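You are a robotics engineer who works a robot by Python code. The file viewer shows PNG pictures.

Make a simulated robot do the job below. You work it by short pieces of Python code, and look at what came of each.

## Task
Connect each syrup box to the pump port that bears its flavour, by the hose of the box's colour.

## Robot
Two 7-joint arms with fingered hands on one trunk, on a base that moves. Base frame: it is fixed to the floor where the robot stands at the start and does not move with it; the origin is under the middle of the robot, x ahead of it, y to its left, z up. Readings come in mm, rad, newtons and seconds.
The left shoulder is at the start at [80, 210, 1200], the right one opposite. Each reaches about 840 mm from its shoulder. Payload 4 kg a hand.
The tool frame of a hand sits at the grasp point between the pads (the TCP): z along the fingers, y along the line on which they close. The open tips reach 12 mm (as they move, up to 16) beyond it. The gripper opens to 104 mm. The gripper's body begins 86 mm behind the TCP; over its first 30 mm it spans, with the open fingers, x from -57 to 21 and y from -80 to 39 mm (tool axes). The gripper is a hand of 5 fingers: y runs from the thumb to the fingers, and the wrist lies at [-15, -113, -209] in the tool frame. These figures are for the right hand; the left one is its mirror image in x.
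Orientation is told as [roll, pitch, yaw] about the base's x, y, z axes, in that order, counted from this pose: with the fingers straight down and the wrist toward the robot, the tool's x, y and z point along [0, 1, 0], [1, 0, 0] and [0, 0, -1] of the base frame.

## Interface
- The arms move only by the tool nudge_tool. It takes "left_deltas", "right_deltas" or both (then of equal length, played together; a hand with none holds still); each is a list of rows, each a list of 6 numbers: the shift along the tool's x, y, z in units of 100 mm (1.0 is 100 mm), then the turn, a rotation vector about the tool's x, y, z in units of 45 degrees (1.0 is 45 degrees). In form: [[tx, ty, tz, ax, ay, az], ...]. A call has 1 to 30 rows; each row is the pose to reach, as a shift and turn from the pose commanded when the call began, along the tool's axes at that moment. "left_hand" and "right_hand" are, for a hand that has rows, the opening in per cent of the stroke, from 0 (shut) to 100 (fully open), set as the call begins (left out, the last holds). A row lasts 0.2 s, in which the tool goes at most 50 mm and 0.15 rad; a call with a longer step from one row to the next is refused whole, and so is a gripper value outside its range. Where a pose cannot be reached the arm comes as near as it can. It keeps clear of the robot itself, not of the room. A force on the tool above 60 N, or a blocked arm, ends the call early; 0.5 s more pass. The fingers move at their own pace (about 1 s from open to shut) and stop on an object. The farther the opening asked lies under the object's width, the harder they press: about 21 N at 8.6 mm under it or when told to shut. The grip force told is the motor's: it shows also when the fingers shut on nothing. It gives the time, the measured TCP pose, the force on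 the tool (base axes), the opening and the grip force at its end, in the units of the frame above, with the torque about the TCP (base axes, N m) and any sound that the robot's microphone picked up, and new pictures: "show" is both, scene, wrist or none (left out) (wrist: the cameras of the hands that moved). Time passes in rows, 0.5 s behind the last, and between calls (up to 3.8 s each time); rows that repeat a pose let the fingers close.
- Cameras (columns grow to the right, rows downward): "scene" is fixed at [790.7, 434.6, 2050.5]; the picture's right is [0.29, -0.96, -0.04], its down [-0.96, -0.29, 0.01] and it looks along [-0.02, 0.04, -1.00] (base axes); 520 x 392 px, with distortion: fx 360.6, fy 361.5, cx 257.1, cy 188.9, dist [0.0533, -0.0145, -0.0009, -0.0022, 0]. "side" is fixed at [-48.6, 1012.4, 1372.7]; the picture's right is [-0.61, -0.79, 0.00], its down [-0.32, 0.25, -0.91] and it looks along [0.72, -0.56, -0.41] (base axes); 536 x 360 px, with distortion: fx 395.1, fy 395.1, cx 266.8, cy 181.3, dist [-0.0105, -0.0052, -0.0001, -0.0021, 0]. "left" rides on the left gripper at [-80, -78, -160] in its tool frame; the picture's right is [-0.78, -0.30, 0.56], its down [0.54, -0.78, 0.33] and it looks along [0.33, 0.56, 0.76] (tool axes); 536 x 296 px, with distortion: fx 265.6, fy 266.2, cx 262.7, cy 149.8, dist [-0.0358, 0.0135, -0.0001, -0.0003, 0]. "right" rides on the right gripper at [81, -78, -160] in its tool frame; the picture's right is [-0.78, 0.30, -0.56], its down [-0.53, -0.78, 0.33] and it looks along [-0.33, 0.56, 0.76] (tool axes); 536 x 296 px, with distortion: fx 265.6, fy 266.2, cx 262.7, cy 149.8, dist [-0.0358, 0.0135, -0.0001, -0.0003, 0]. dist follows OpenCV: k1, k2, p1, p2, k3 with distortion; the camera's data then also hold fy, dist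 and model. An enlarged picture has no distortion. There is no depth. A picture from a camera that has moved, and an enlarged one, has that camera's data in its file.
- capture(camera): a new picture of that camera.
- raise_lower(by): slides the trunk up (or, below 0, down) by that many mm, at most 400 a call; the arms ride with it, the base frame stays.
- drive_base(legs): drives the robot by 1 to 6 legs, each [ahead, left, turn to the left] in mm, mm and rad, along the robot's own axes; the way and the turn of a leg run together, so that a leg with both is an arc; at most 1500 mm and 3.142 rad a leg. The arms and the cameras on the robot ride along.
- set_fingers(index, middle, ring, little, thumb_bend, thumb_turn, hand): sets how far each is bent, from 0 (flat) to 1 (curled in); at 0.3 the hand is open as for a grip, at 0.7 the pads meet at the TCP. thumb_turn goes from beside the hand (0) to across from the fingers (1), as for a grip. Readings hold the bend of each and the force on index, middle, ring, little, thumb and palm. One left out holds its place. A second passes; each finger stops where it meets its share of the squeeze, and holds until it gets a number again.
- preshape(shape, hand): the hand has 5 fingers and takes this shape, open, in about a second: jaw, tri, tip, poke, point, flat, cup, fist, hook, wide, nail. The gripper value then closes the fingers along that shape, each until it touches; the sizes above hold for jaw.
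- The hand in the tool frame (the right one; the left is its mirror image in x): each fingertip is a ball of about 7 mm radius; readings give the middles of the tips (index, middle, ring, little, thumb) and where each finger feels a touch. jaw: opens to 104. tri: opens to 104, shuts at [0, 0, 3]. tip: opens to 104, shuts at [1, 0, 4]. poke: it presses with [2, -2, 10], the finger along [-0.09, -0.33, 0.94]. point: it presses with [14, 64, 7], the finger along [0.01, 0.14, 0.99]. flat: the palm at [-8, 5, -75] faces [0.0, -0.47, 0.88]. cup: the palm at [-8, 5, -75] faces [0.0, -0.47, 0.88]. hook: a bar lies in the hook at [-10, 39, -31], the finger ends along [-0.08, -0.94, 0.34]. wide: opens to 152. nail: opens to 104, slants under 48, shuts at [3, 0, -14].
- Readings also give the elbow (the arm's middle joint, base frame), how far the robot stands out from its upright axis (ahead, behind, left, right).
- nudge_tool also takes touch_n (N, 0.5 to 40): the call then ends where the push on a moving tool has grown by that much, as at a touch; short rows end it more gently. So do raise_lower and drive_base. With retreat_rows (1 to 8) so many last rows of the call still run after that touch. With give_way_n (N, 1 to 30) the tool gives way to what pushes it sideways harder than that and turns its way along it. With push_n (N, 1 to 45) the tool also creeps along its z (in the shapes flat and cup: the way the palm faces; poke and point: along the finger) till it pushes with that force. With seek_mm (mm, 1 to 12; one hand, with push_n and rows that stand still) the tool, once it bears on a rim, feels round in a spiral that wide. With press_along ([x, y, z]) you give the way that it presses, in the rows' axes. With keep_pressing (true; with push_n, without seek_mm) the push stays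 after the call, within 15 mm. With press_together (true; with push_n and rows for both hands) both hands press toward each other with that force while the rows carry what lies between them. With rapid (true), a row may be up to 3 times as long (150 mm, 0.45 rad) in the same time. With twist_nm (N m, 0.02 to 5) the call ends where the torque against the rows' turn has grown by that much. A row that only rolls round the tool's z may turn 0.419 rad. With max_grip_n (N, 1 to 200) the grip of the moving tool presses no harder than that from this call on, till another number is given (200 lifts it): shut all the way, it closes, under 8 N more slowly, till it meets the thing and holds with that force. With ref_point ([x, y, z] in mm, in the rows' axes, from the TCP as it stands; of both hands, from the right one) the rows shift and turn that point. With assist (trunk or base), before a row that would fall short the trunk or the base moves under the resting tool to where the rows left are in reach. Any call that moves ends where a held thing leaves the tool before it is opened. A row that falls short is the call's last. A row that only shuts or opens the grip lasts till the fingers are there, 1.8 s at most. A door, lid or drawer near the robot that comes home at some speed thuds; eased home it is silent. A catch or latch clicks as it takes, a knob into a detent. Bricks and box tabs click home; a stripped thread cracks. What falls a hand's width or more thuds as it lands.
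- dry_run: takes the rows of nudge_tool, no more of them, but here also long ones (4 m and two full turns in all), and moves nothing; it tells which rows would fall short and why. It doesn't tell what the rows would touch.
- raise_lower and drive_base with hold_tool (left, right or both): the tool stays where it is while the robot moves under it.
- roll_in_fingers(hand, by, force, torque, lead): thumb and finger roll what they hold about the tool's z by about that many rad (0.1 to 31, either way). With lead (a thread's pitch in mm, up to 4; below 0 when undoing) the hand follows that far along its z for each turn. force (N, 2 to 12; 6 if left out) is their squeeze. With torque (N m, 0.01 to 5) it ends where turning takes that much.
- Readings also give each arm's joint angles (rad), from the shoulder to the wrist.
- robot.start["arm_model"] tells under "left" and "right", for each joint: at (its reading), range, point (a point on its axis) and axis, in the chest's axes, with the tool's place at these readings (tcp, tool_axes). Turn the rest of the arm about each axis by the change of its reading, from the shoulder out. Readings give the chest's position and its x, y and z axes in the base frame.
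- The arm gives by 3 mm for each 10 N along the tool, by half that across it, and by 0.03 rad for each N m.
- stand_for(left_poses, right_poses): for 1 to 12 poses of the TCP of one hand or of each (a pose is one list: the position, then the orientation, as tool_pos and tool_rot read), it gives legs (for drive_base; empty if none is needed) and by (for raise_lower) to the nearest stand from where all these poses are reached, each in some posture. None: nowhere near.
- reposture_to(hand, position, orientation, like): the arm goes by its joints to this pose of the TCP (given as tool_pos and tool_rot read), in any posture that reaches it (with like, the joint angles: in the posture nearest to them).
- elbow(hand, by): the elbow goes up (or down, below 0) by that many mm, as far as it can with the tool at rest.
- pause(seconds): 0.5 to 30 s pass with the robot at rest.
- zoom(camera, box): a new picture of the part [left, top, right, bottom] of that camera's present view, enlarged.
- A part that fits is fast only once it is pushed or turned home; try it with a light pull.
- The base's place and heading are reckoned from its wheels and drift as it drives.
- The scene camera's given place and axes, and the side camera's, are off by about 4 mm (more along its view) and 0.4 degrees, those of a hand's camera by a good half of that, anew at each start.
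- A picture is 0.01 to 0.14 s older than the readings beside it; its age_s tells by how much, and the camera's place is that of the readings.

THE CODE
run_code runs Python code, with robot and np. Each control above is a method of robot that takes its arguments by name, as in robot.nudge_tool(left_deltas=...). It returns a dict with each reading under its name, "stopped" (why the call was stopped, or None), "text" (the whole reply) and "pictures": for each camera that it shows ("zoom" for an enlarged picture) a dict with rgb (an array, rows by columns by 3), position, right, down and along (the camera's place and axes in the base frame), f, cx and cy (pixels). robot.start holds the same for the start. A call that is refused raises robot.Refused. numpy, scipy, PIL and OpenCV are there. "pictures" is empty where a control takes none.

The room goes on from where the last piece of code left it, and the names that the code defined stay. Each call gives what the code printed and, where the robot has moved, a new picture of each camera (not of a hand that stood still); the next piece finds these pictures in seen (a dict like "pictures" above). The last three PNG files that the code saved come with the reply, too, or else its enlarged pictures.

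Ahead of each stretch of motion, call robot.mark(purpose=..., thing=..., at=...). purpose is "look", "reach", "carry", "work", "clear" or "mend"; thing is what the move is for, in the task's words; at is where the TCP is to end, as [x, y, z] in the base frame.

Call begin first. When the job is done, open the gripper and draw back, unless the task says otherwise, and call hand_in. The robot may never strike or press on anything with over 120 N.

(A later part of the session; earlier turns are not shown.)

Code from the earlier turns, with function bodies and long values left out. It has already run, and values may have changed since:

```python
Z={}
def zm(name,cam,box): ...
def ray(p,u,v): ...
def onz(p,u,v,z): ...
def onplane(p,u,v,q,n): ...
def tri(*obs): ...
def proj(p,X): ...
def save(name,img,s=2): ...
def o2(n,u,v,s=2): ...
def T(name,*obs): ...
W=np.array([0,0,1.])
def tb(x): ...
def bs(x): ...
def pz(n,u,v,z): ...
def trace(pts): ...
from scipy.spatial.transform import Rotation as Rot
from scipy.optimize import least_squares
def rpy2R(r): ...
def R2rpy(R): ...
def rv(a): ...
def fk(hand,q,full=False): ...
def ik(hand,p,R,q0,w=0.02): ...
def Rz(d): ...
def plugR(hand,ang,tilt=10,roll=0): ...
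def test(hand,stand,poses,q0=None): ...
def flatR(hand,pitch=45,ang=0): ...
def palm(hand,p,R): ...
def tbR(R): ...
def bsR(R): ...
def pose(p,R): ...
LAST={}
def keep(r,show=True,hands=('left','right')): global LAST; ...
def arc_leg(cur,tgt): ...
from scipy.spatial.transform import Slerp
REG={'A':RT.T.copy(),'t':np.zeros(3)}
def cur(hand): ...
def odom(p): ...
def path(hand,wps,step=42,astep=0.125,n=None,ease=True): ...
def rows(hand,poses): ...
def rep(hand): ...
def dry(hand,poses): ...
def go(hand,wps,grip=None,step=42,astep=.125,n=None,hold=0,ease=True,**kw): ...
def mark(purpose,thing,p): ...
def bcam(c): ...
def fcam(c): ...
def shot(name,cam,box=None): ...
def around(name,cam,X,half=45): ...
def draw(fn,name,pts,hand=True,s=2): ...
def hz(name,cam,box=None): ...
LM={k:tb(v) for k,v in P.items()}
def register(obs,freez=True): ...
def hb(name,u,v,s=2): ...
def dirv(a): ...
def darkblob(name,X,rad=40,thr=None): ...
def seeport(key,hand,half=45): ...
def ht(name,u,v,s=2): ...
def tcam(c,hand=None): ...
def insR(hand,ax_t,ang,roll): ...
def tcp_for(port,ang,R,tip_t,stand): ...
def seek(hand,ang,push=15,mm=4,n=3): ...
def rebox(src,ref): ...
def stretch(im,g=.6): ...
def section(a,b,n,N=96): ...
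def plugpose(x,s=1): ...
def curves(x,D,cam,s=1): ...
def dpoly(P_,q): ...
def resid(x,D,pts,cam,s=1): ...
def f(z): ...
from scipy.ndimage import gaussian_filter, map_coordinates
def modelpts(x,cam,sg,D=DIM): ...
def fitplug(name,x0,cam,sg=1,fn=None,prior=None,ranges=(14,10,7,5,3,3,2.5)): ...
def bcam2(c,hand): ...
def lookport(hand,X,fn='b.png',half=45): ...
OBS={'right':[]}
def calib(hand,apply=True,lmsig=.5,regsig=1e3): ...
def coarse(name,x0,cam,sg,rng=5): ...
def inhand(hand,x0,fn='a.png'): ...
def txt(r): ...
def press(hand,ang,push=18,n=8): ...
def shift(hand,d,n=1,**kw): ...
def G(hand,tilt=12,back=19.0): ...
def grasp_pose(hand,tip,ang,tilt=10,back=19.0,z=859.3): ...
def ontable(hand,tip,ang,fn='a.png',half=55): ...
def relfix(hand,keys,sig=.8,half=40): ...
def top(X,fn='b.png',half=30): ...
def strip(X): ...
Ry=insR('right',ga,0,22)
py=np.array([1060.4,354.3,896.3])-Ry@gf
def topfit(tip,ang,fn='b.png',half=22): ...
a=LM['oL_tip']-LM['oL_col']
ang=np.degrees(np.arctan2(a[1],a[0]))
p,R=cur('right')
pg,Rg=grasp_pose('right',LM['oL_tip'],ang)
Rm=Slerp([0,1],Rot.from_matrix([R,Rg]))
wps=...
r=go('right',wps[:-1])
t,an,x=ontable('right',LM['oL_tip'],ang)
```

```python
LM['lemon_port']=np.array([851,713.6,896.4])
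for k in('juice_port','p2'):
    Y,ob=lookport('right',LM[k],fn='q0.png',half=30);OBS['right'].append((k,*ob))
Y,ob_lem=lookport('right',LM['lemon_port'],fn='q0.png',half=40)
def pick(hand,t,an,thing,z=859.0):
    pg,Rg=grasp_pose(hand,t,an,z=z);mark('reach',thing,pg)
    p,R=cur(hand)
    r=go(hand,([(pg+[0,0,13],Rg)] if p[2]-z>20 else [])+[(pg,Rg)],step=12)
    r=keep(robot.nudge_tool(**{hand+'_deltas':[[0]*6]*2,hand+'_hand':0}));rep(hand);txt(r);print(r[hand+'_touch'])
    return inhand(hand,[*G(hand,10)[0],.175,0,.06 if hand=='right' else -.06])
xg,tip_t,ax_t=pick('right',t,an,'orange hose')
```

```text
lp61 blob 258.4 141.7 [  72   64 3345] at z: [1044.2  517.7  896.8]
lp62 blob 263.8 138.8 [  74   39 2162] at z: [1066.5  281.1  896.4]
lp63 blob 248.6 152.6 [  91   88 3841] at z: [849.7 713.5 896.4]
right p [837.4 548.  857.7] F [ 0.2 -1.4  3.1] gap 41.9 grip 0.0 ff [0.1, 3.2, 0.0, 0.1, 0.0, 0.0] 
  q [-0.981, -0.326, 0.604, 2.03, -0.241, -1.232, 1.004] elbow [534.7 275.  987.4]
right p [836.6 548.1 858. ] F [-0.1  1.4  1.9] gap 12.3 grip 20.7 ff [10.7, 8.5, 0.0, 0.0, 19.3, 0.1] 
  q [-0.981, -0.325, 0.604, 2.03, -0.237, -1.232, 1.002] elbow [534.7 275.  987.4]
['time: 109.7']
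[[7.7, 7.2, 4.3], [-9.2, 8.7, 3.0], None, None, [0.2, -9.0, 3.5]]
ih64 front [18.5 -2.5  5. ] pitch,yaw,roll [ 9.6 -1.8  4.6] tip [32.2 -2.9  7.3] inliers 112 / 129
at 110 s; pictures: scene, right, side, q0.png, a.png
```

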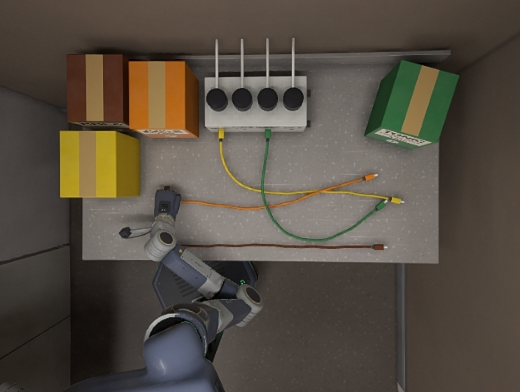

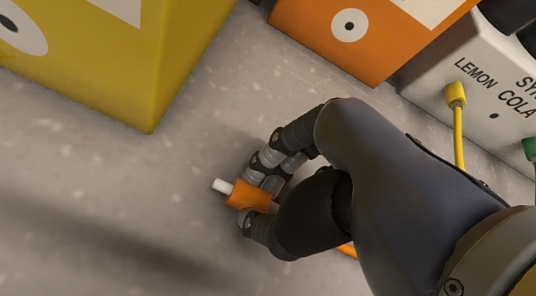

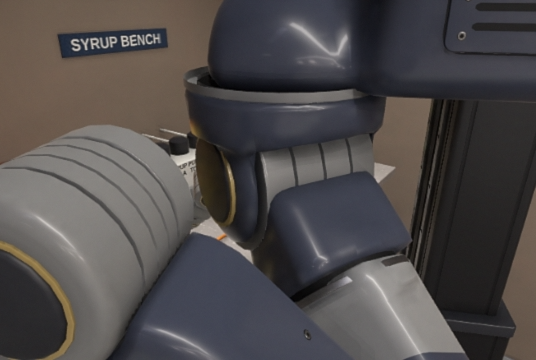

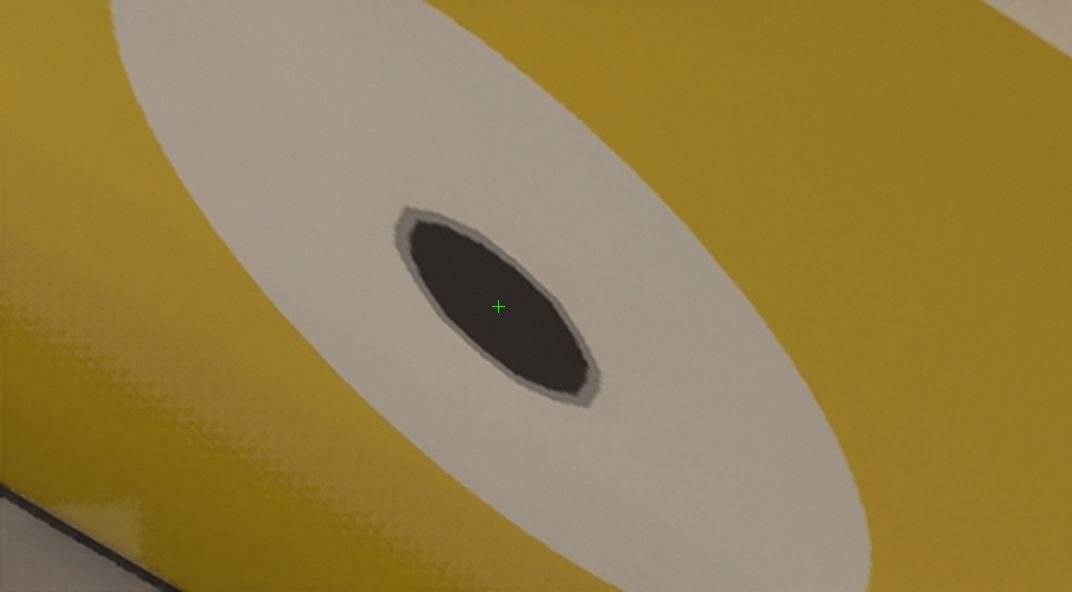

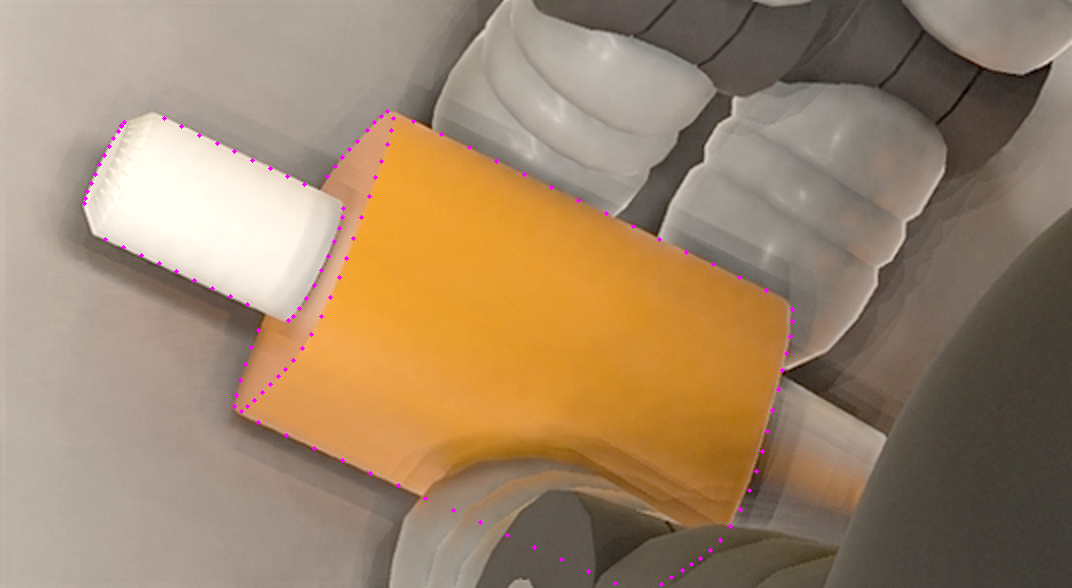

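```python
port=LM['juice_port'].copy();port[2]=896.4
p,R=cur('right');Ri=insR('right',ax_t,0,15);Rm=Slerp([0,1],Rot.from_matrix([R,Ri]))
ps=tcp_for(port,0,Ri,tip_t,75)
wps=[(p+[3,-2,20],Rm(.04).as_matrix()),((880,525,905),Rm(.55).as_matrix()),(ps,Ri)]
dry('right',path('right',wps+[(tcp_for(port,0,Ri,tip_t,-60),Ri)]))
mark('carry','orange hose',tcp_for(port,0,Ri,tip_t,0))
r=go('right',wps,step=25,astep=.12)
xg,tip_t,ax_t=inhand('right',xg)
Y,ob=lookport('right',port,fn='b.png',half=50)
p,R=cur('right');print('tip',p+R@tip_t,'axis',R@ax_t*100)
```

```text
dry: every row is in reach
right fingertips at the last pose, as now bent (base frame): [[889.0, 831.0, 896.0], [873.0, 825.0, 894.0], [848.0, 822.0, 956.0], [836.0, 819.0, 961.0], [874.0, 853.0, 903.0]]
right p [938.1 512.4 898.1] F [-0.4  0.   0.8] gap 12.1 grip 14.8 ff [7.8, 6.3, 0.0, 0.0, 14.0, 0.1] 
  q [-0.658, 0.56, 0.808, 1.546, -0.848, -1.862, 1.754] elbow [ 617.8  522.2 1004.4]
ih65 front [18.4 -3.9  5.5] pitch,yaw,roll [ 9.  -5.4  4.2] tip [32.  -5.2  7.7] inliers 103 / 128
lp66 blob 252.9 141.6 [  46   68 1490] at z: [1046.3  517.1  896.4]
tip [971.1 516.8 897. ] axis [99.8  5.1  2.5]
at 114 s; pictures: scene, right, side, a.png, b.png
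```

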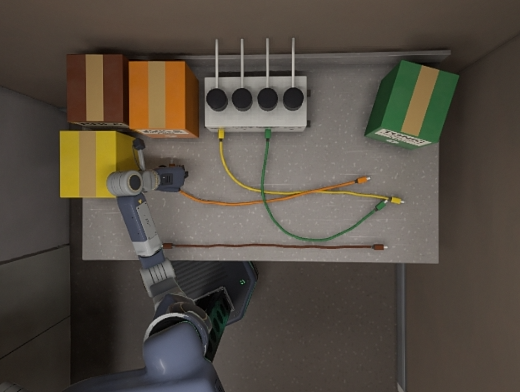

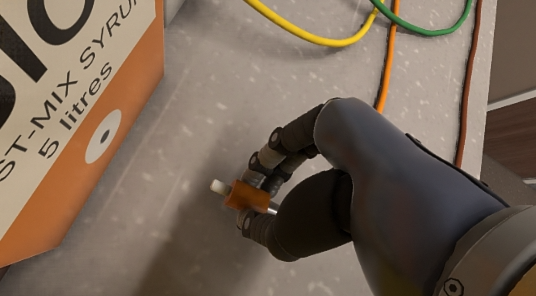

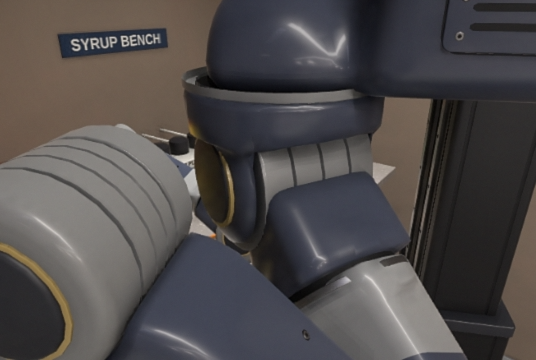

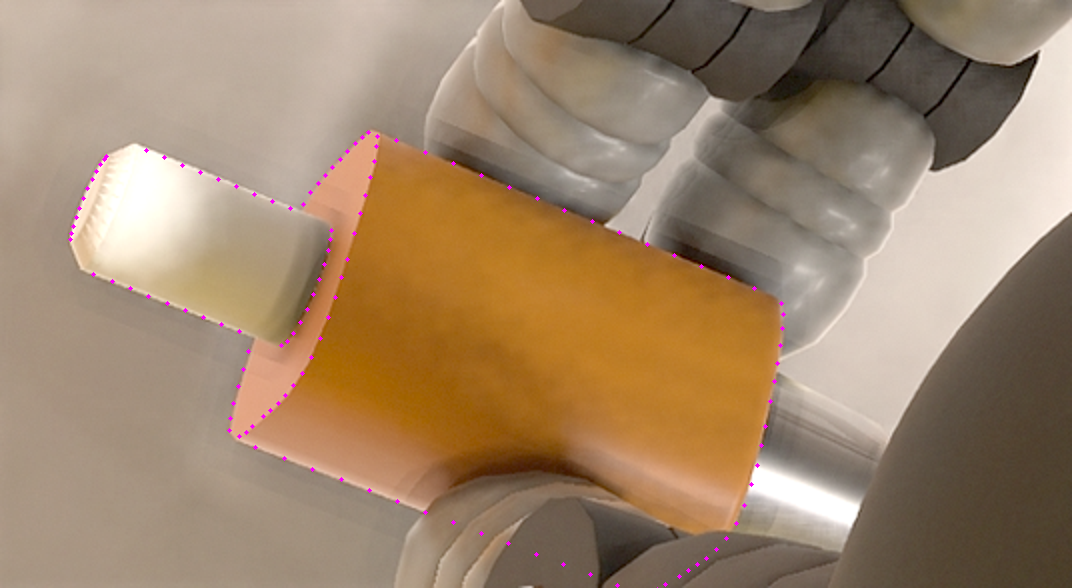

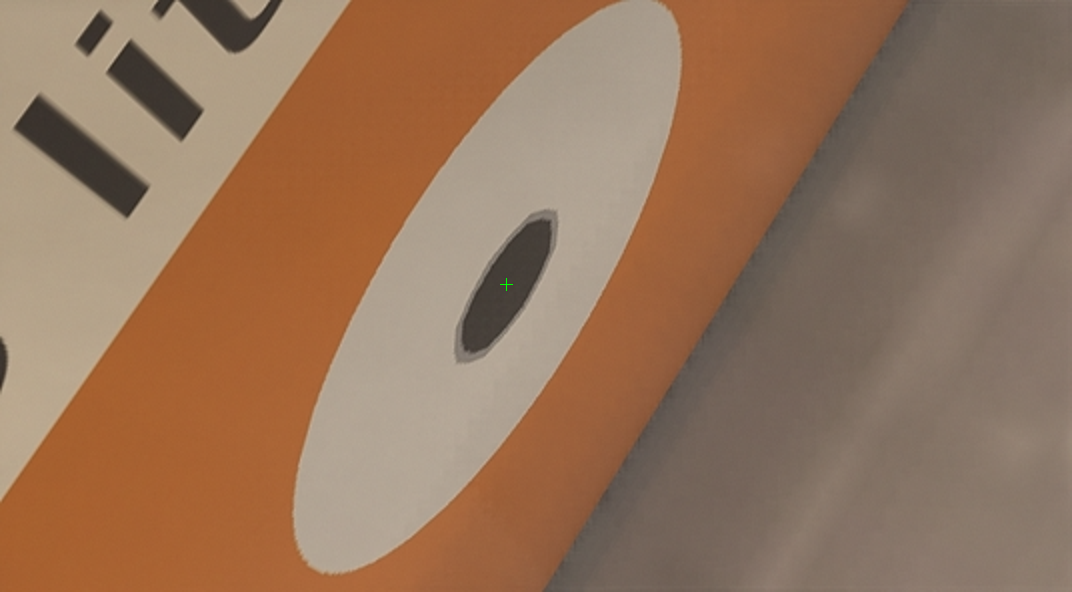

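```python
def fitdisc(name,hand,X,ang,rad=None,fn=None,freeang=False):
    c=bcam2(Z[name],hand);im=(Z[name]['rgb'].astype(float)/255+.01)**.5
    gx=np.stack([gaussian_filter(im[...,k],.8,order=(0,1)) for k in range(3)]);gy=np.stack([gaussian_filter(im[...,k],.8,order=(1,0)) for k in range(3)])
    t=np.linspace(0,2*np.pi,120,endpoint=False);x=np.array([*X,rad or 19.,ang]);H,Wd=im.shape[:2]
    def ring(x,t): return x[:3]+x[3]*(np.cos(t)[:,None]*dirv(x[4]+90)+np.sin(t)[:,None]*W)
    for rg in(16,10,5,3,2):
        uv=proj(c,ring(x,t));tg=proj(c,ring(x,t+.01))-uv;tg/=np.linalg.norm(tg,axis=1)[:,None];nr=np.c_[-tg[:,1],tg[:,0]];ds=np.arange(-rg,rg+.01,.2)
        S_=uv[:,None]+ds[None,:,None]*nr[:,None]
        Gm=np.sqrt(sum((map_coordinates(gx[k],[S_[...,1],S_[...,0]],order=1)*nr[:,0,None]+map_coordinates(gy[k],[S_[...,1],S_[...,0]],order=1)*nr[:,1,None])**2 for k in range(3)))
        k=Gm.argmax(1);ok=(Gm.max(1)>.006)&(uv[:,0]>4)&(uv[:,0]<Wd-4)&(uv[:,1]>4)&(uv[:,1]<H-4);tgt=uv+ds[k,None]*nr
        def f(x):
            pri=[(x[3]-rad)*100] if rad else [(x[:3]-X)@(X-c['position'])/np.linalg.norm(X-c['position'])*100]
            return np.r_[(((proj(c,ring(x,t))-tgt)*nr).sum(1))[ok],pri,(x[4]-ang)*(.05 if freeang else 100)]
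        x=least_squares(f,x,loss='soft_l1',f_scale=max(.4,rg/5)).x
    print(name,'disc',np.round(x,2).tolist(),'rms',round(float(np.std(f(x)[:-2])),2),int(ok.sum()));return x
fitdisc('r2','right',LM['juice_port'],0)
nm=[k for k in Z if k.startswith('juice_port')][0];fitdisc(nm,'right',LM['juice_port'],0)
fitdisc('lp66','right',np.array([1046.3,517.1,896.4]),0)
fitdisc('lp66','right',np.array([1046.3,517.1,896.4]),0,freeang=True)
```

```text
r2 disc [1044.61, 515.49, 896.93, 19.27, -0.0] rms 0.21 120
juice_port_28 disc [1044.39, 516.52, 896.6, 19.2, -0.0] rms 0.38 120
lp66 disc [1046.57, 517.09, 896.48, 19.39, -0.0] rms 0.37 108
lp66 disc [1046.57, 517.11, 896.48, 19.37, -0.17] rms 0.25 110
at 114 s; pictures: none, as the robot has not moved
```

```python
RD=19.27
x=fitdisc('lp66','right',np.array([1046.3,517.1,896.4]),0,rad=RD);portc=x[:3].copy()
Ri=insR('right',ax_t,0,15)
r=go('right',[(tcp_for(portc,0,Ri,tip_t,48),Ri)],step=12,grip=0);txt(r)
xg,tip_t,ax_t=inhand('right',xg)
def lookdisc(hand,X,ang,fn='b.png',half=60,freeang=False):
    Y,ob=lookport(hand,X,fn=fn,half=half);nm=[k for k in Z if Z[k] is ob[0]][0]
    return fitdisc(nm,hand,Y,ang,rad=RD,freeang=freeang)
x=lookdisc('right',portc,0)
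p,R=cur('right');print('tip',p+R@tip_t,'axis',R@ax_t*100)
```

```text
lp66 disc [1046.23, 517.25, 897.66, 19.27, -0.0] rms 0.36 108
right p [964.2 512.4 899.2] F [ 0.6 -0.5 -1.1] gap 12.0 grip 14.9 ff [8.3, 5.8, 0.1, 0.0, 13.9, 0.0] 
  q [-0.562, 0.66, 0.796, 1.414, -0.892, -1.841, 1.766] elbow [ 646.7  536.6 1021.3]
['time: 116.2']
ih67 front [18.8 -3.6  5.5] pitch,yaw,roll [ 9.  -4.2  4.5] tip [32.4 -4.6  7.7] inliers 103 / 128
lp68 blob 269.0 148.4 [ 30  57 397] at z: [1045.5  516.2  897.7]
lp68 disc [1045.88, 516.23, 897.67, 19.27, -0.0] rms 0.25 120
tip [997.7 514.7 897.2] axis [100.   -1.6  -0.3]
at 117 s; pictures: scene, right, side, a.png, b.png
```

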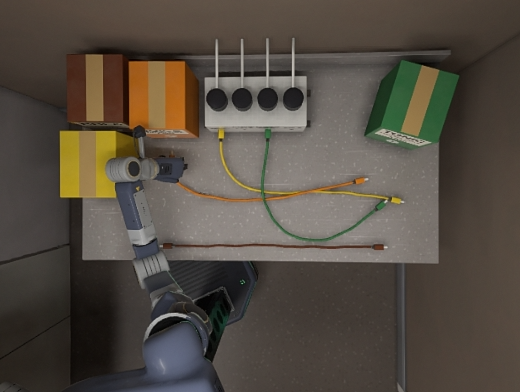

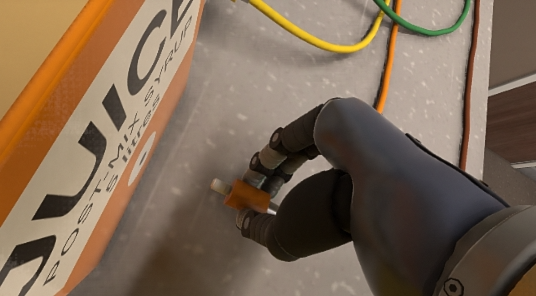

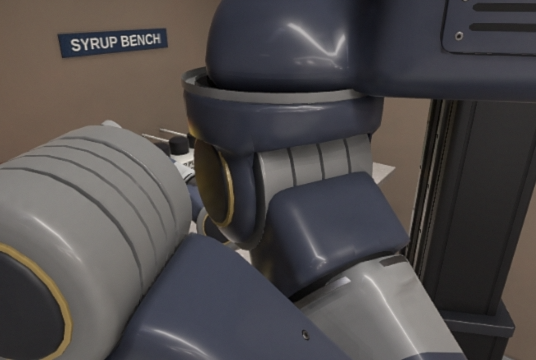

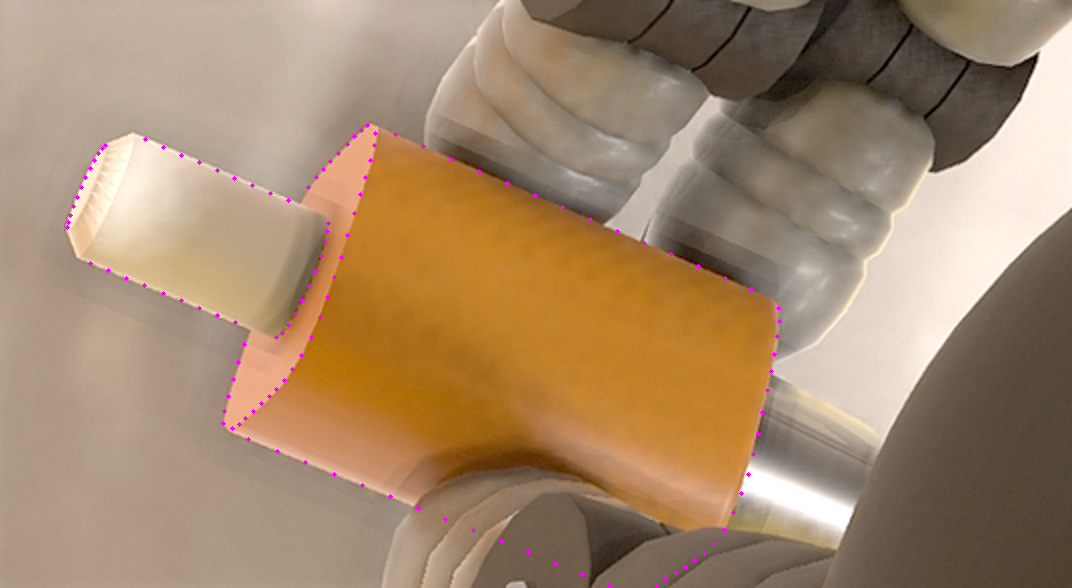

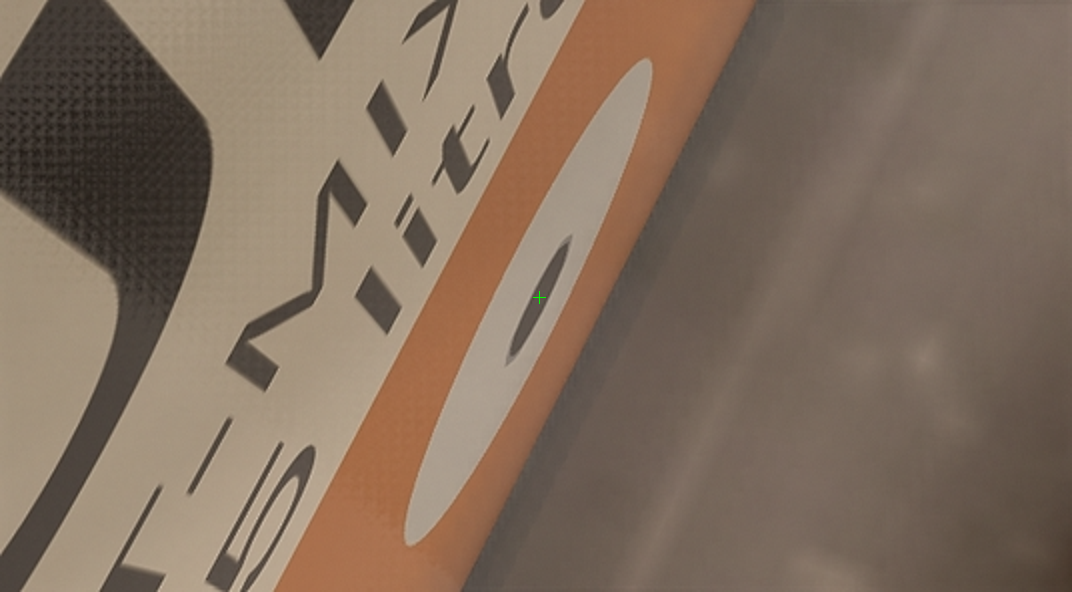

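```python
portc=x[:3].copy();portc[2]-=.2
Ri=insR('right',ax_t,0,15)
r=go('right',[(tcp_for(portc,0,Ri,tip_t,20),Ri),(tcp_for(portc,0,Ri,tip_t,3),Ri)],step=18)
p,R=cur('right');print('tip',p+R@tip_t,'axis',R@ax_t*100)
top(LM['juice_port'])
```

```text
right p [1009.   513.7  899.8] F [ 0.1  0.1 -0.8] gap 11.8 grip 14.7 ff [8.7, 5.3, 0.1, 0.0, 13.8, 0.1] 
  q [-0.431, 0.773, 0.759, 1.218, -0.927, -1.758, 1.765] elbow [ 681.7  545.7 1040.9]
tip [1042.5  516.3  897.9] axis [100.   -0.5  -0.1]
at 118 s; pictures: scene, right, side, b.png
```

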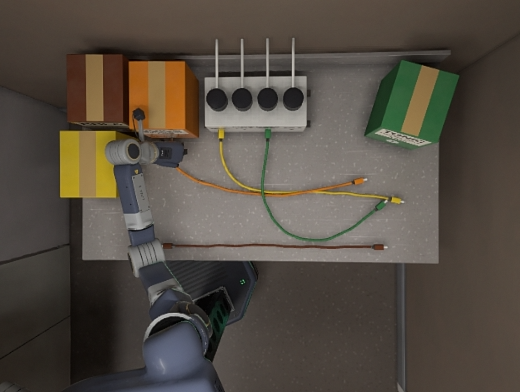

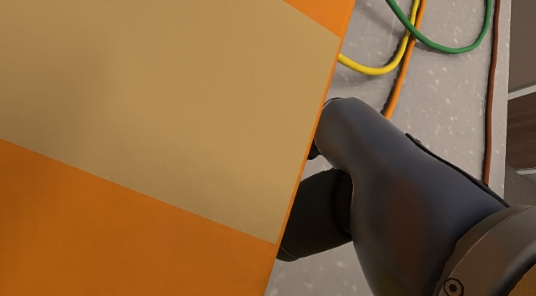

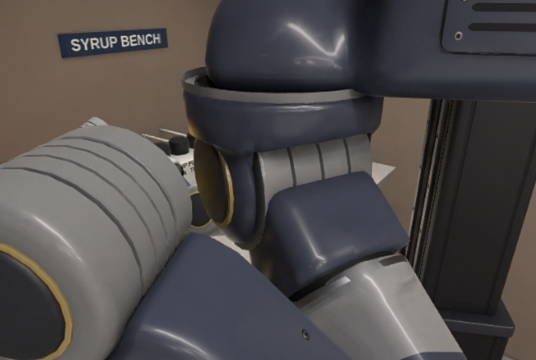

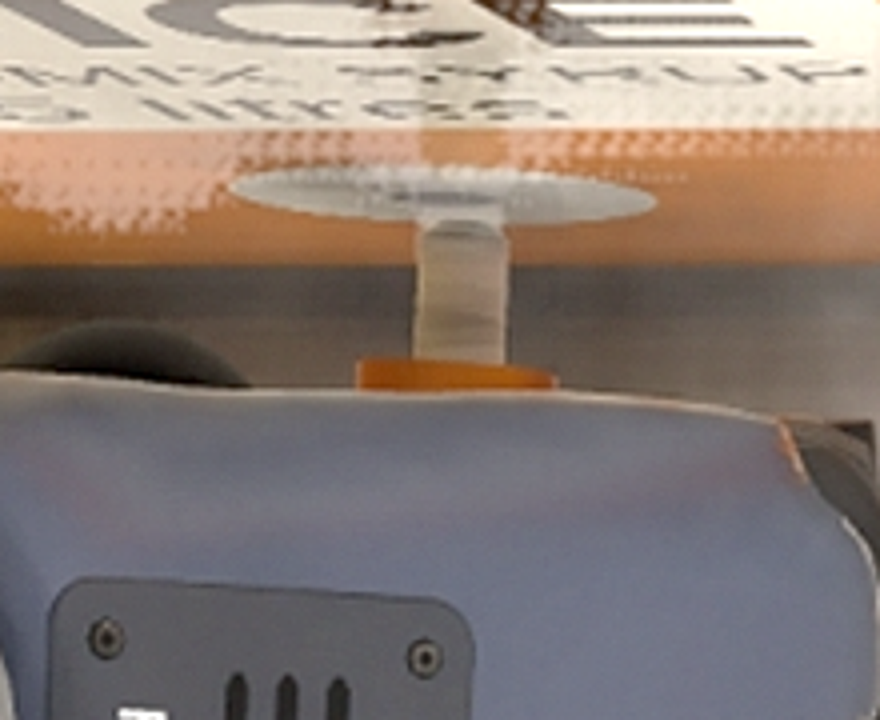

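```python
def slide(hand,ang,dv,dz=0,depth=16,touch=8):
    p,R=cur(hand);a=dirv(ang);q0=p+a*.7+dirv(ang+90)*dv+[0,0,dz]
    poses=[(q0,R)]+[(q0+a*d,R) for d in np.arange(2.,depth+.1,2.)]
    r=keep(robot.nudge_tool(**{hand+'_deltas':rows(hand,poses)},touch_n=touch));rep(hand);txt(r);print('went',(cur(hand)[0]-p)@a);return r
mark('work','orange hose',cur('right')[0]+[17,0,0])
r=slide('right',0,1.7)
top(LM['juice_port'])
```

```text
STOPPED: stopped in row 9 (right hand): the force on the tool changed by as much as was asked; the commanded pose now lies on the row's line, as far along as the tool got
right p [1021.4  514.4  898.7] F [-3.4 -0.5  0.7] gap 10.4 grip 20.9 ff [12.1, 8.4, 0.0, 0.0, 20.0, 0.0] 
  q [-0.393, 0.812, 0.75, 1.15, -0.941, -1.744, 1.775] elbow [ 693.4  545.9 1049.1]
['time: 120.4', "stopped in row 9 (right hand): the force on the tool changed by as much as was asked; the commanded pose now lies on the row's line, as far along as the tool got"]
went 12.366677865117026
at 120 s; pictures: scene, right, side, b.png
```

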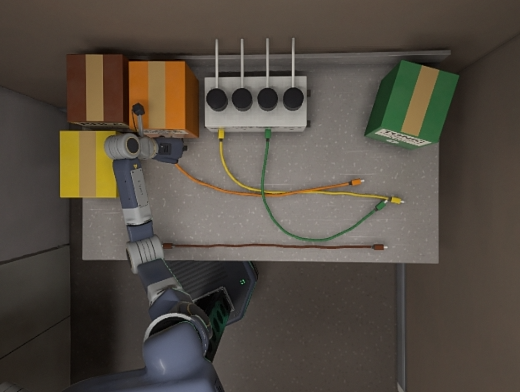

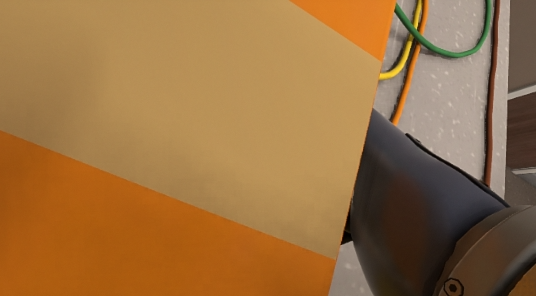

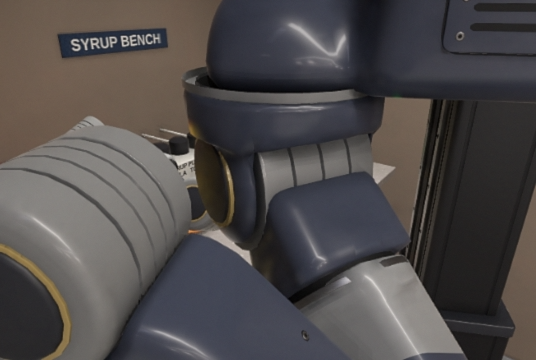

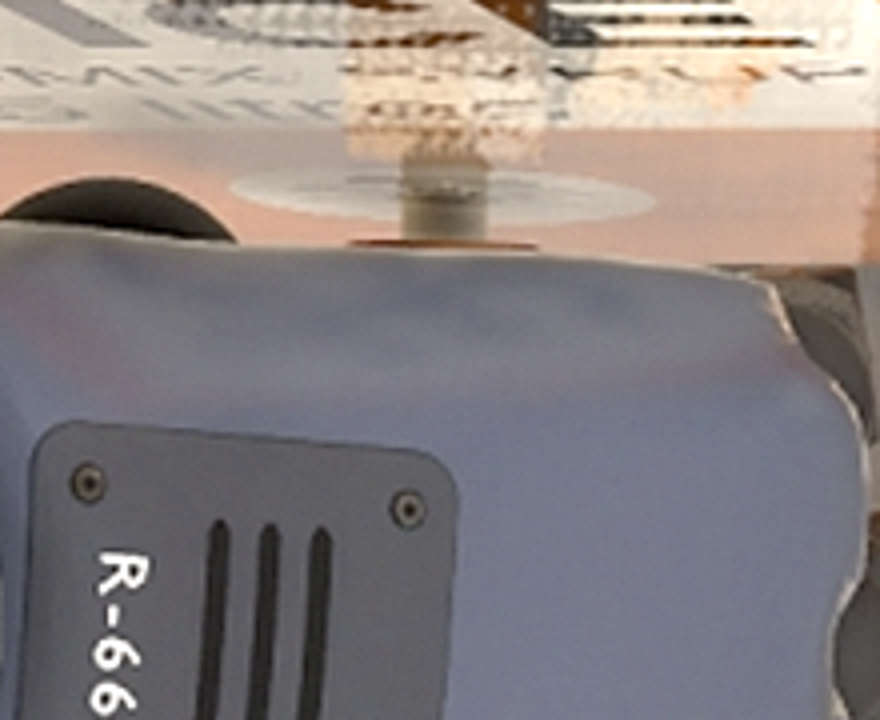

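```python
r=press('right',7,19,9)
top(LM['juice_port'])
```

```text
right p [1029.9  514.6  898.9] F [-15.2  -4.2   1.3] gap 11.0 grip 20.8 ff [13.6, 9.4, 0.1, 0.0, 19.1, 0.1] 
  q [-0.36, 0.845, 0.74, 1.084, -0.951, -1.731, 1.785] elbow [ 706.2  545.5 1057.1]
['time: 122.5', 'heard: snap']
mean F [-10.9  -2.    0.8] [[6.3, 8.6, 4.1], [-10.4, 7.9, 4.9], None, None, [-1.9, -10.3, 3.5]]
at 123 s; pictures: scene, right, side, b.png
```

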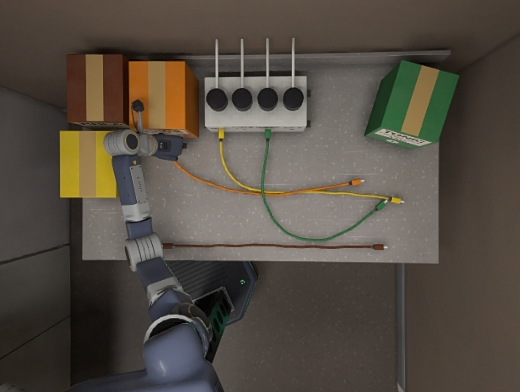

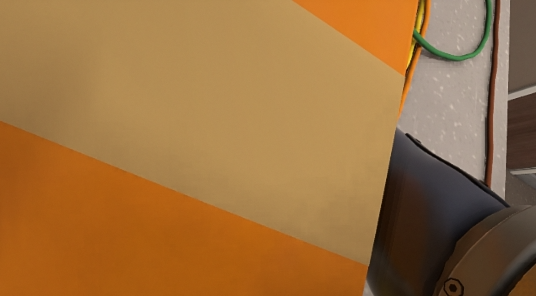

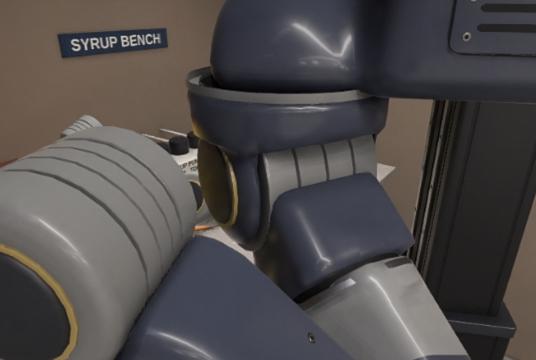

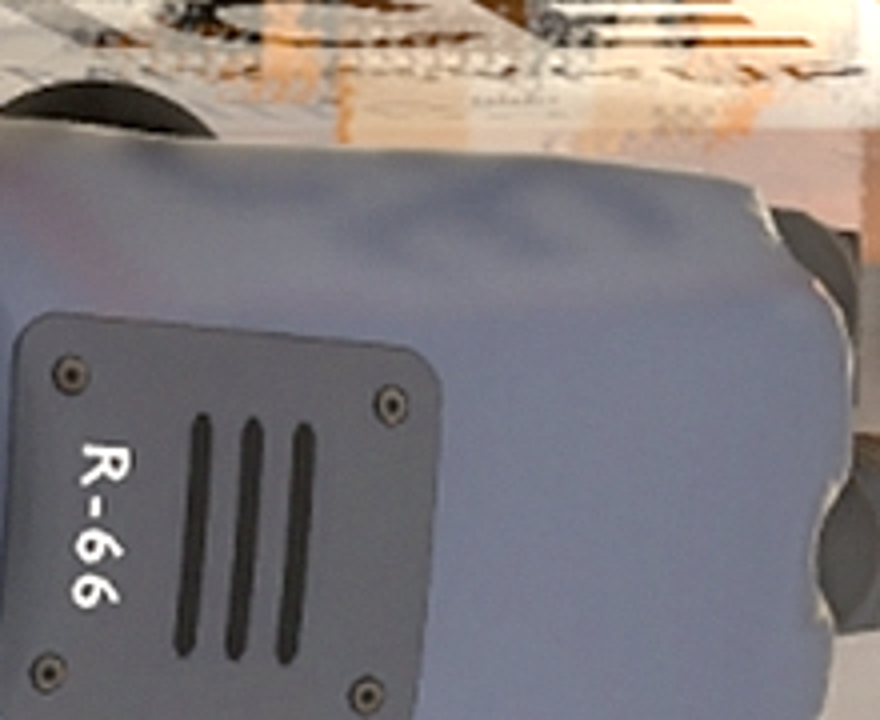

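```python
r=press('right',187,3.5,8)
mark('clear','orange hose',[950,530,985])
r=keep(robot.nudge_tool(right_deltas=[[0]*6],right_hand=40));txt(r)
p,R=cur('right')
FR,FL=flatR('right',35),flatR('left',35)
pR=palm('right',(905,633.5,965),FR);pL=palm('left',(905,792,965),FL);print(pR,pL,FR)
Rm=Slerp([0,1],Rot.from_matrix([R,FR]))
wps=[(p+[-14,2,34],R),((955,560,975),Rm(.5).as_matrix()),(pR+[0,-70,40],FR)]
def tips_at(p,R,pts): return np.round(np.array(pts)@R.T+p)
for w in wps: print(w[0],'cam',np.round(w[0]+w[1]@[81,-78,-160]),'wrist',np.round(w[0]+w[1]@[-15,-113,-209]),'thumb',np.round(w[0]+w[1]@[0,-28,3]))
dry('right',path('right',wps+[(pR,FR),(pR-[145,0,0],FR)]))
print(cur('left'),REG['A']@np.array(LAST['chest position'])+REG['t'])
dry('left',path('left',[(pL+[-120,120,80],FL),(pL+[0,60,10],FL),(pL,FL),(pL-[145,0,0],FL)]))
```

```text
right p [1026.8  515.   899.8] F [ 5.8 -0.6  0.5] gap 10.8 grip 20.4 ff [11.6, 7.7, 0.0, 0.1, 19.6, 0.0] 
  q [-0.389, 0.813, 0.742, 1.147, -0.939, -1.735, 1.775] elbow [ 695.9  543.7 1052.5]
['time: 124.4']
mean F [ 2.  -1.   0.5] [[6.5, 7.2, 3.8], [-8.5, 8.1, 4.4], None, None, [1.1, -10.6, 3.2]]
['time: 126.9']
[934.9 702.  953.8] [934.9 723.5 953.8] [[ 0.6  0.7  0.4]
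 [ 0.  -0.5  0.9]
 [ 0.8 -0.5 -0.3]]
[1013.4  517.3  934.2] cam [1074.  545. 1118.] wrist [ 975.  578. 1161.] thumb [1016.  545.  938.]
(955, 560, 975) cam [ 937.  528. 1167.] wrist [ 823.  523. 1170.] thumb [947. 584. 987.]
[934.9 632.  993.8] cam [ 863.  528. 1143.] wrist [ 764.  501. 1095.] thumb [ 916.  648. 1007.]
dry: every row is in reach
right fingertips at the last pose, as now bent (base frame): [[574.0, 929.0, 951.0], [565.0, 926.0, 936.0], [523.0, 873.0, 957.0], [515.0, 864.0, 950.0], [523.0, 939.0, 973.0]]
(array([ 476.1,  961.4, 1085.6]), array([[-0.4,  0.9, -0. ],
       [ 0.9,  0.4, -0. ],
       [-0. , -0. , -1. ]])) [ 406.4  541.8 1265.1]
dry: left hand would fall short: row 12, 13, 14, 15, 16, 17, 18, 19, 20 (row 12: joint 1 at its end (1 is at the shoulder); short by 11.0 mm and 0.035 rad; another posture of the arm reaches the last pose; with assist the robot looks for a place from which the rows are in reach)
left fingertips at the last pose, as now bent (base frame): [[578.0, 989.0, 935.0], [570.0, 985.0, 921.0], [559.0, 986.0, 907.0], [537.0, 995.0, 902.0], [512.0, 909.0, 990.0]]
at 127 s; pictures: scene, right, side
```

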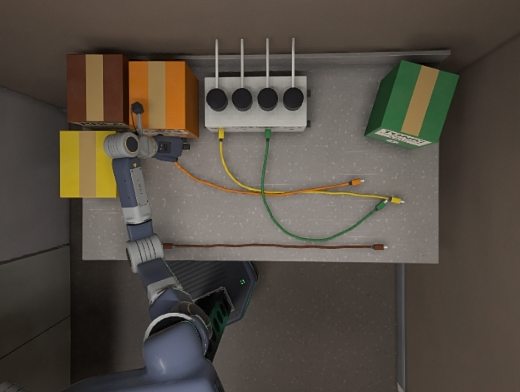

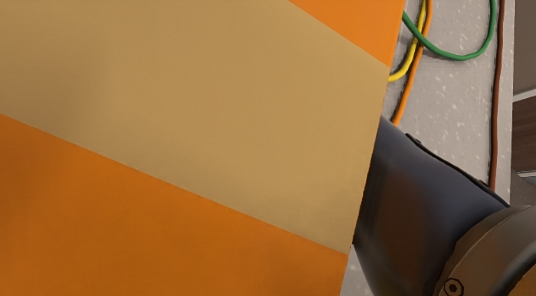

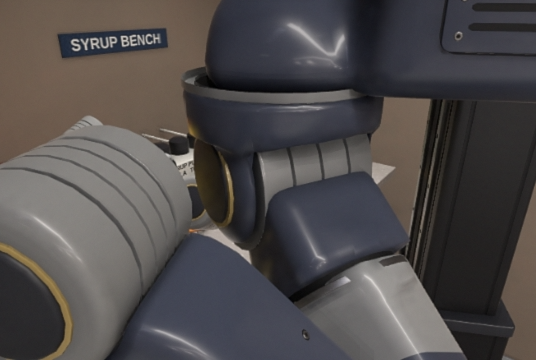

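```python
def chestT():
    return REG['A']@np.array(LAST['chest position'])+REG['t'], REG['A']@np.array(LAST['chest axes']).T
def ikb(hand,p,R,q0):
    c,C=chestT();return ik(hand,C.T@(np.array(p)-c),C.T@R,np.array(q0,float))
def fkb(hand,q):
    c,C=chestT();a,B,pts=fk(hand,q,True);return c+C@a,C@B,[c+C@x for x in pts]
pre=pL+[-130,130,70]
qL,e,er=ikb('left',pre,FL,[-.8,.3,.8,1.6,.4,-1.3,1.]);print(np.round(qL,2).tolist(),e,er)
for nm,pp in(('contact',pL),('pulled',pL-[145,0,0])):
    q_,e,er=ikb('left',pp,FL,qL);print(nm,np.round(q_,2).tolist(),round(e,1),np.round(fkb('left',q_)[2][3]))
q0=np.array(LAST['left_joint angles'])
for t_ in np.linspace(0,1,7):
    a,B,pts=fkb('left',q0+(qL-q0)*t_);print(np.round(a),'tips',np.round(a+B@[0,113,-12]),'elbow',np.round(pts[3]),'wrist',np.round(pts[5]))
```

```text
[0.04, 0.31, 0.32, 1.73, 0.88, -1.63, 0.8] 0.00808632681261738 6.508900367909253e-05
contact [-0.26, 0.38, 0.09, 1.38, 0.73, -1.05, 0.93] 0.0 [483. 778. 980.]
pulled [-0.17, -0.07, 0.11, 1.87, 0.82, -1.15, 0.89] 0.0 [350. 751. 968.]
[ 476.  960. 1086.] tips [ 579. 1007. 1098.] elbow [ 166.  851. 1085.] wrist [ 367.  926. 1296.]
[ 493.  943. 1036.] tips [ 582. 1014. 1036.] elbow [ 192.  803. 1042.] wrist [ 362.  960. 1234.]
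[534. 917. 995.] tips [611. 998. 977.] elbow [ 235.  765. 1008.] wrist [ 379.  976. 1167.]
[596. 889. 974.] tips [669. 968. 939.] elbow [288. 743. 983.] wrist [ 424.  979. 1112.]
[669. 866. 975.] tips [743. 938. 929.] elbow [348. 741. 969.] wrist [ 490.  979. 1085.]
[742. 853. 996.] tips [819. 919. 944.] elbow [407. 757. 965.] wrist [ 564.  981. 1091.]
[ 805.  854. 1024.] tips [882. 917. 970.] elbow [459. 792. 974.] wrist [ 634.  985. 1125.]
at 127 s; pictures: none, as the robot has not moved
```

```python
p,R=cur('right');Rm=Slerp([0,1],Rot.from_matrix([R,FR]))
wps=[(p+[-14,2,34],R),((950,535,975),Rm(.5).as_matrix()),((895,572,995),FR)]
r=go('right',wps,step=30,astep=.135)
mark('reach','lemon box',pR)
r=keep(robot.preshape(shape='flat',hand='right'));FT={'right':np.array(r['right_fingertips'])};print(r['right_fingertips'])
r=keep(robot.preshape(shape='flat',hand='left'));FT['left']=np.array(r['left_fingertips'])
print('right tips at contact',tips_at(pR,FR,FT['right']).tolist());print('left',tips_at(pL,FL,FT['left']).tolist())
mark('reach','lemon box',pL)
r=keep(robot.reposture_to(hand='left',position=odom(pre),orientation=[float(x) for x in R2rpy(REG['A'].T@FL)],like=[float(x) for x in qL]));rep('left');txt(r)
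dry('left',path('left',[(pL+[0,15,0],FL),(pL,FL),(pL-[145,0,0],FL)]))
top(LM['juice_port'])
```

```text
right p [891.7 572.6 993.9] F [-0.3 -0.8  0.2] gap 41.0 grip 0.0 ff [0.1, 0.1, 0.0, 0.0, 0.1, 0.1] 
  q [-0.892, -0.473, 0.709, 2.197, 0.038, -0.82, 2.169] elbow [ 514.3  239.6 1004.1]
[[11.0, 95.4, -23.2], [-10.7, 102.6, -16.2], [-31.9, 89.5, -15.3], [-55.0, 66.8, -29.3], [46.8, 54.3, -45.5]]
right tips at contact [[1001.0, 637.0, 921.0], [997.0, 639.0, 898.0], [975.0, 646.0, 887.0], [940.0, 645.0, 883.0], [983.0, 636.0, 977.0]]
left [[1002.0, 786.0, 921.0], [997.0, 785.0, 896.0], [976.0, 781.0, 886.0], [943.0, 783.0, 883.0], [983.0, 789.0, 978.0]]
Traceback (most recent call last):
  File "code60", line 10, in <module>
    r=keep(robot.reposture_to(hand='left',position=odom(pre),orientation=[float(x) for x in R2rpy(REG['A'].T@FL)],like=[float(x) for x in qL]));rep('left');txt(r)
           ~~~~~~~~~~~~~~~~~~^^^^^^^^^^^^^^^^^^^^^^^^^^^^^^^^^^^^^^^^^^^^^^^^^^^^^^^^^^^^^^^^^^^^^^^^^^^^^^^^^^^^^^^^^^^^^^^^^^^^^^^^^^^^^^^^^
Refused: it found no way there; nothing moved
at 132 s; pictures: scene, right, left, side
```

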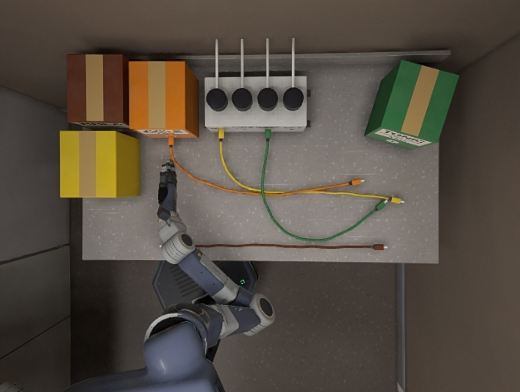

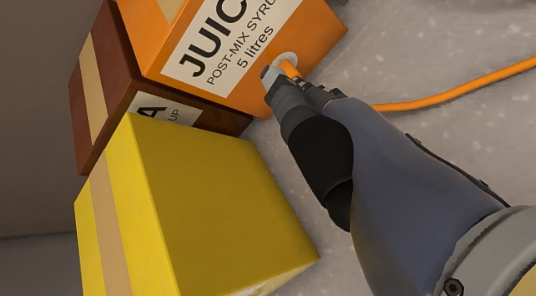

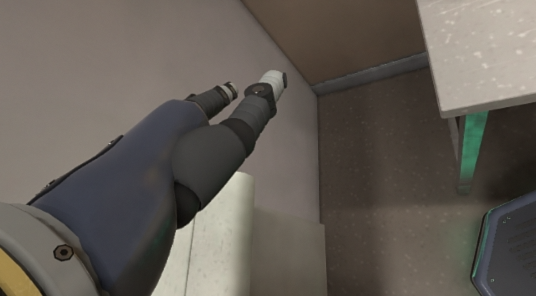

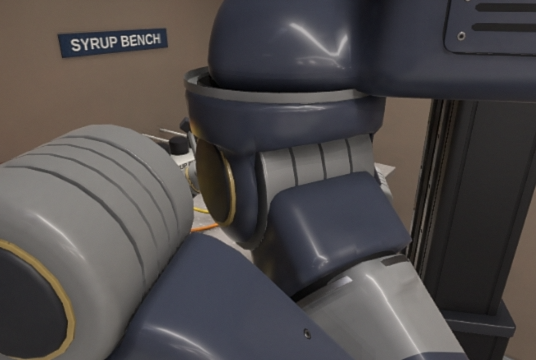

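```python
pre=pL+[-100,115,15]
qL,e,er=ikb('left',pre,FL,[-.3,.3,.5,1.6,.6,-1.3,1.]);print(np.round(qL,2).tolist(),e,er)
q0=np.array(LAST['left_joint angles'])
for t_ in np.linspace(0,1,7):
    a,B,pts=fkb('left',q0+(qL-q0)*t_);print(np.round(a),'tips',tips_at(a,B,FT['left'][[1,3,4]]).tolist(),'elbow',np.round(pts[3]))
try:
    r=keep(robot.reposture_to(hand='left',position=odom(pre),orientation=[float(x) for x in R2rpy(REG['A'].T@FL)],like=[float(x) for x in qL]));rep('left');txt(r)
    dry('left',path('left',[(pL+[0,25,0],FL),(pL,FL),(pL-[145,0,0],FL)]))
except robot.Refused as ex: print(ex)
top(LM['juice_port'])
```

```text
[0.01, 0.27, 0.25, 1.57, 0.88, -1.42, 0.7] 0.0036987820225816525 3.3769245714839346e-05
[ 475.  960. 1088.] tips [[564.0, 1014.0, 1103.0], [516.0, 1038.0, 1118.0], [543.0, 939.0, 1134.0]] elbow [ 165.  852. 1086.]
[ 495.  951. 1035.] tips [[568.0, 1026.0, 1036.0], [515.0, 1042.0, 1037.0], [557.0, 964.0, 1091.0]] elbow [ 189.  805. 1045.]
[538. 930. 986.] tips [[599.0, 1012.0, 966.0], [545.0, 1018.0, 958.0], [590.0, 971.0, 1038.0]] elbow [ 229.  768. 1011.]
[603. 900. 952.] tips [[660.0, 979.0, 914.0], [606.0, 978.0, 901.0], [648.0, 959.0, 994.0]] elbow [280. 745. 987.]
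[683. 871. 942.] tips [[741.0, 941.0, 891.0], [688.0, 937.0, 876.0], [725.0, 937.0, 973.0]] elbow [337. 741. 971.]
[764. 848. 952.] tips [[825.0, 911.0, 895.0], [772.0, 907.0, 880.0], [808.0, 915.0, 976.0]] elbow [395. 754. 966.]
[835. 839. 969.] tips [[897.0, 900.0, 911.0], [843.0, 898.0, 898.0], [883.0, 904.0, 993.0]] elbow [447. 786. 972.]
left p [835.6 838.8 967.7] F [-0.1  0.  -0.6] gap 0.0 grip 0.2 ff [0.0, 0.0, 0.0, 0.1, 0.0, 0.1] 
  q [-0.028, 0.269, 0.295, 1.585, 0.869, -1.424, 0.702] elbow [446.9 783.5 971.6]
['time: 135.9']
dry: every row is in reach
left fingertips at the last pose, as now bent (base frame): [[584.0, 1034.0, 928.0], [580.0, 1033.0, 902.0], [560.0, 1027.0, 890.0], [530.0, 1015.0, 888.0], [563.0, 1029.0, 977.0]]
at 136 s; pictures: scene, left, side, b.png
```

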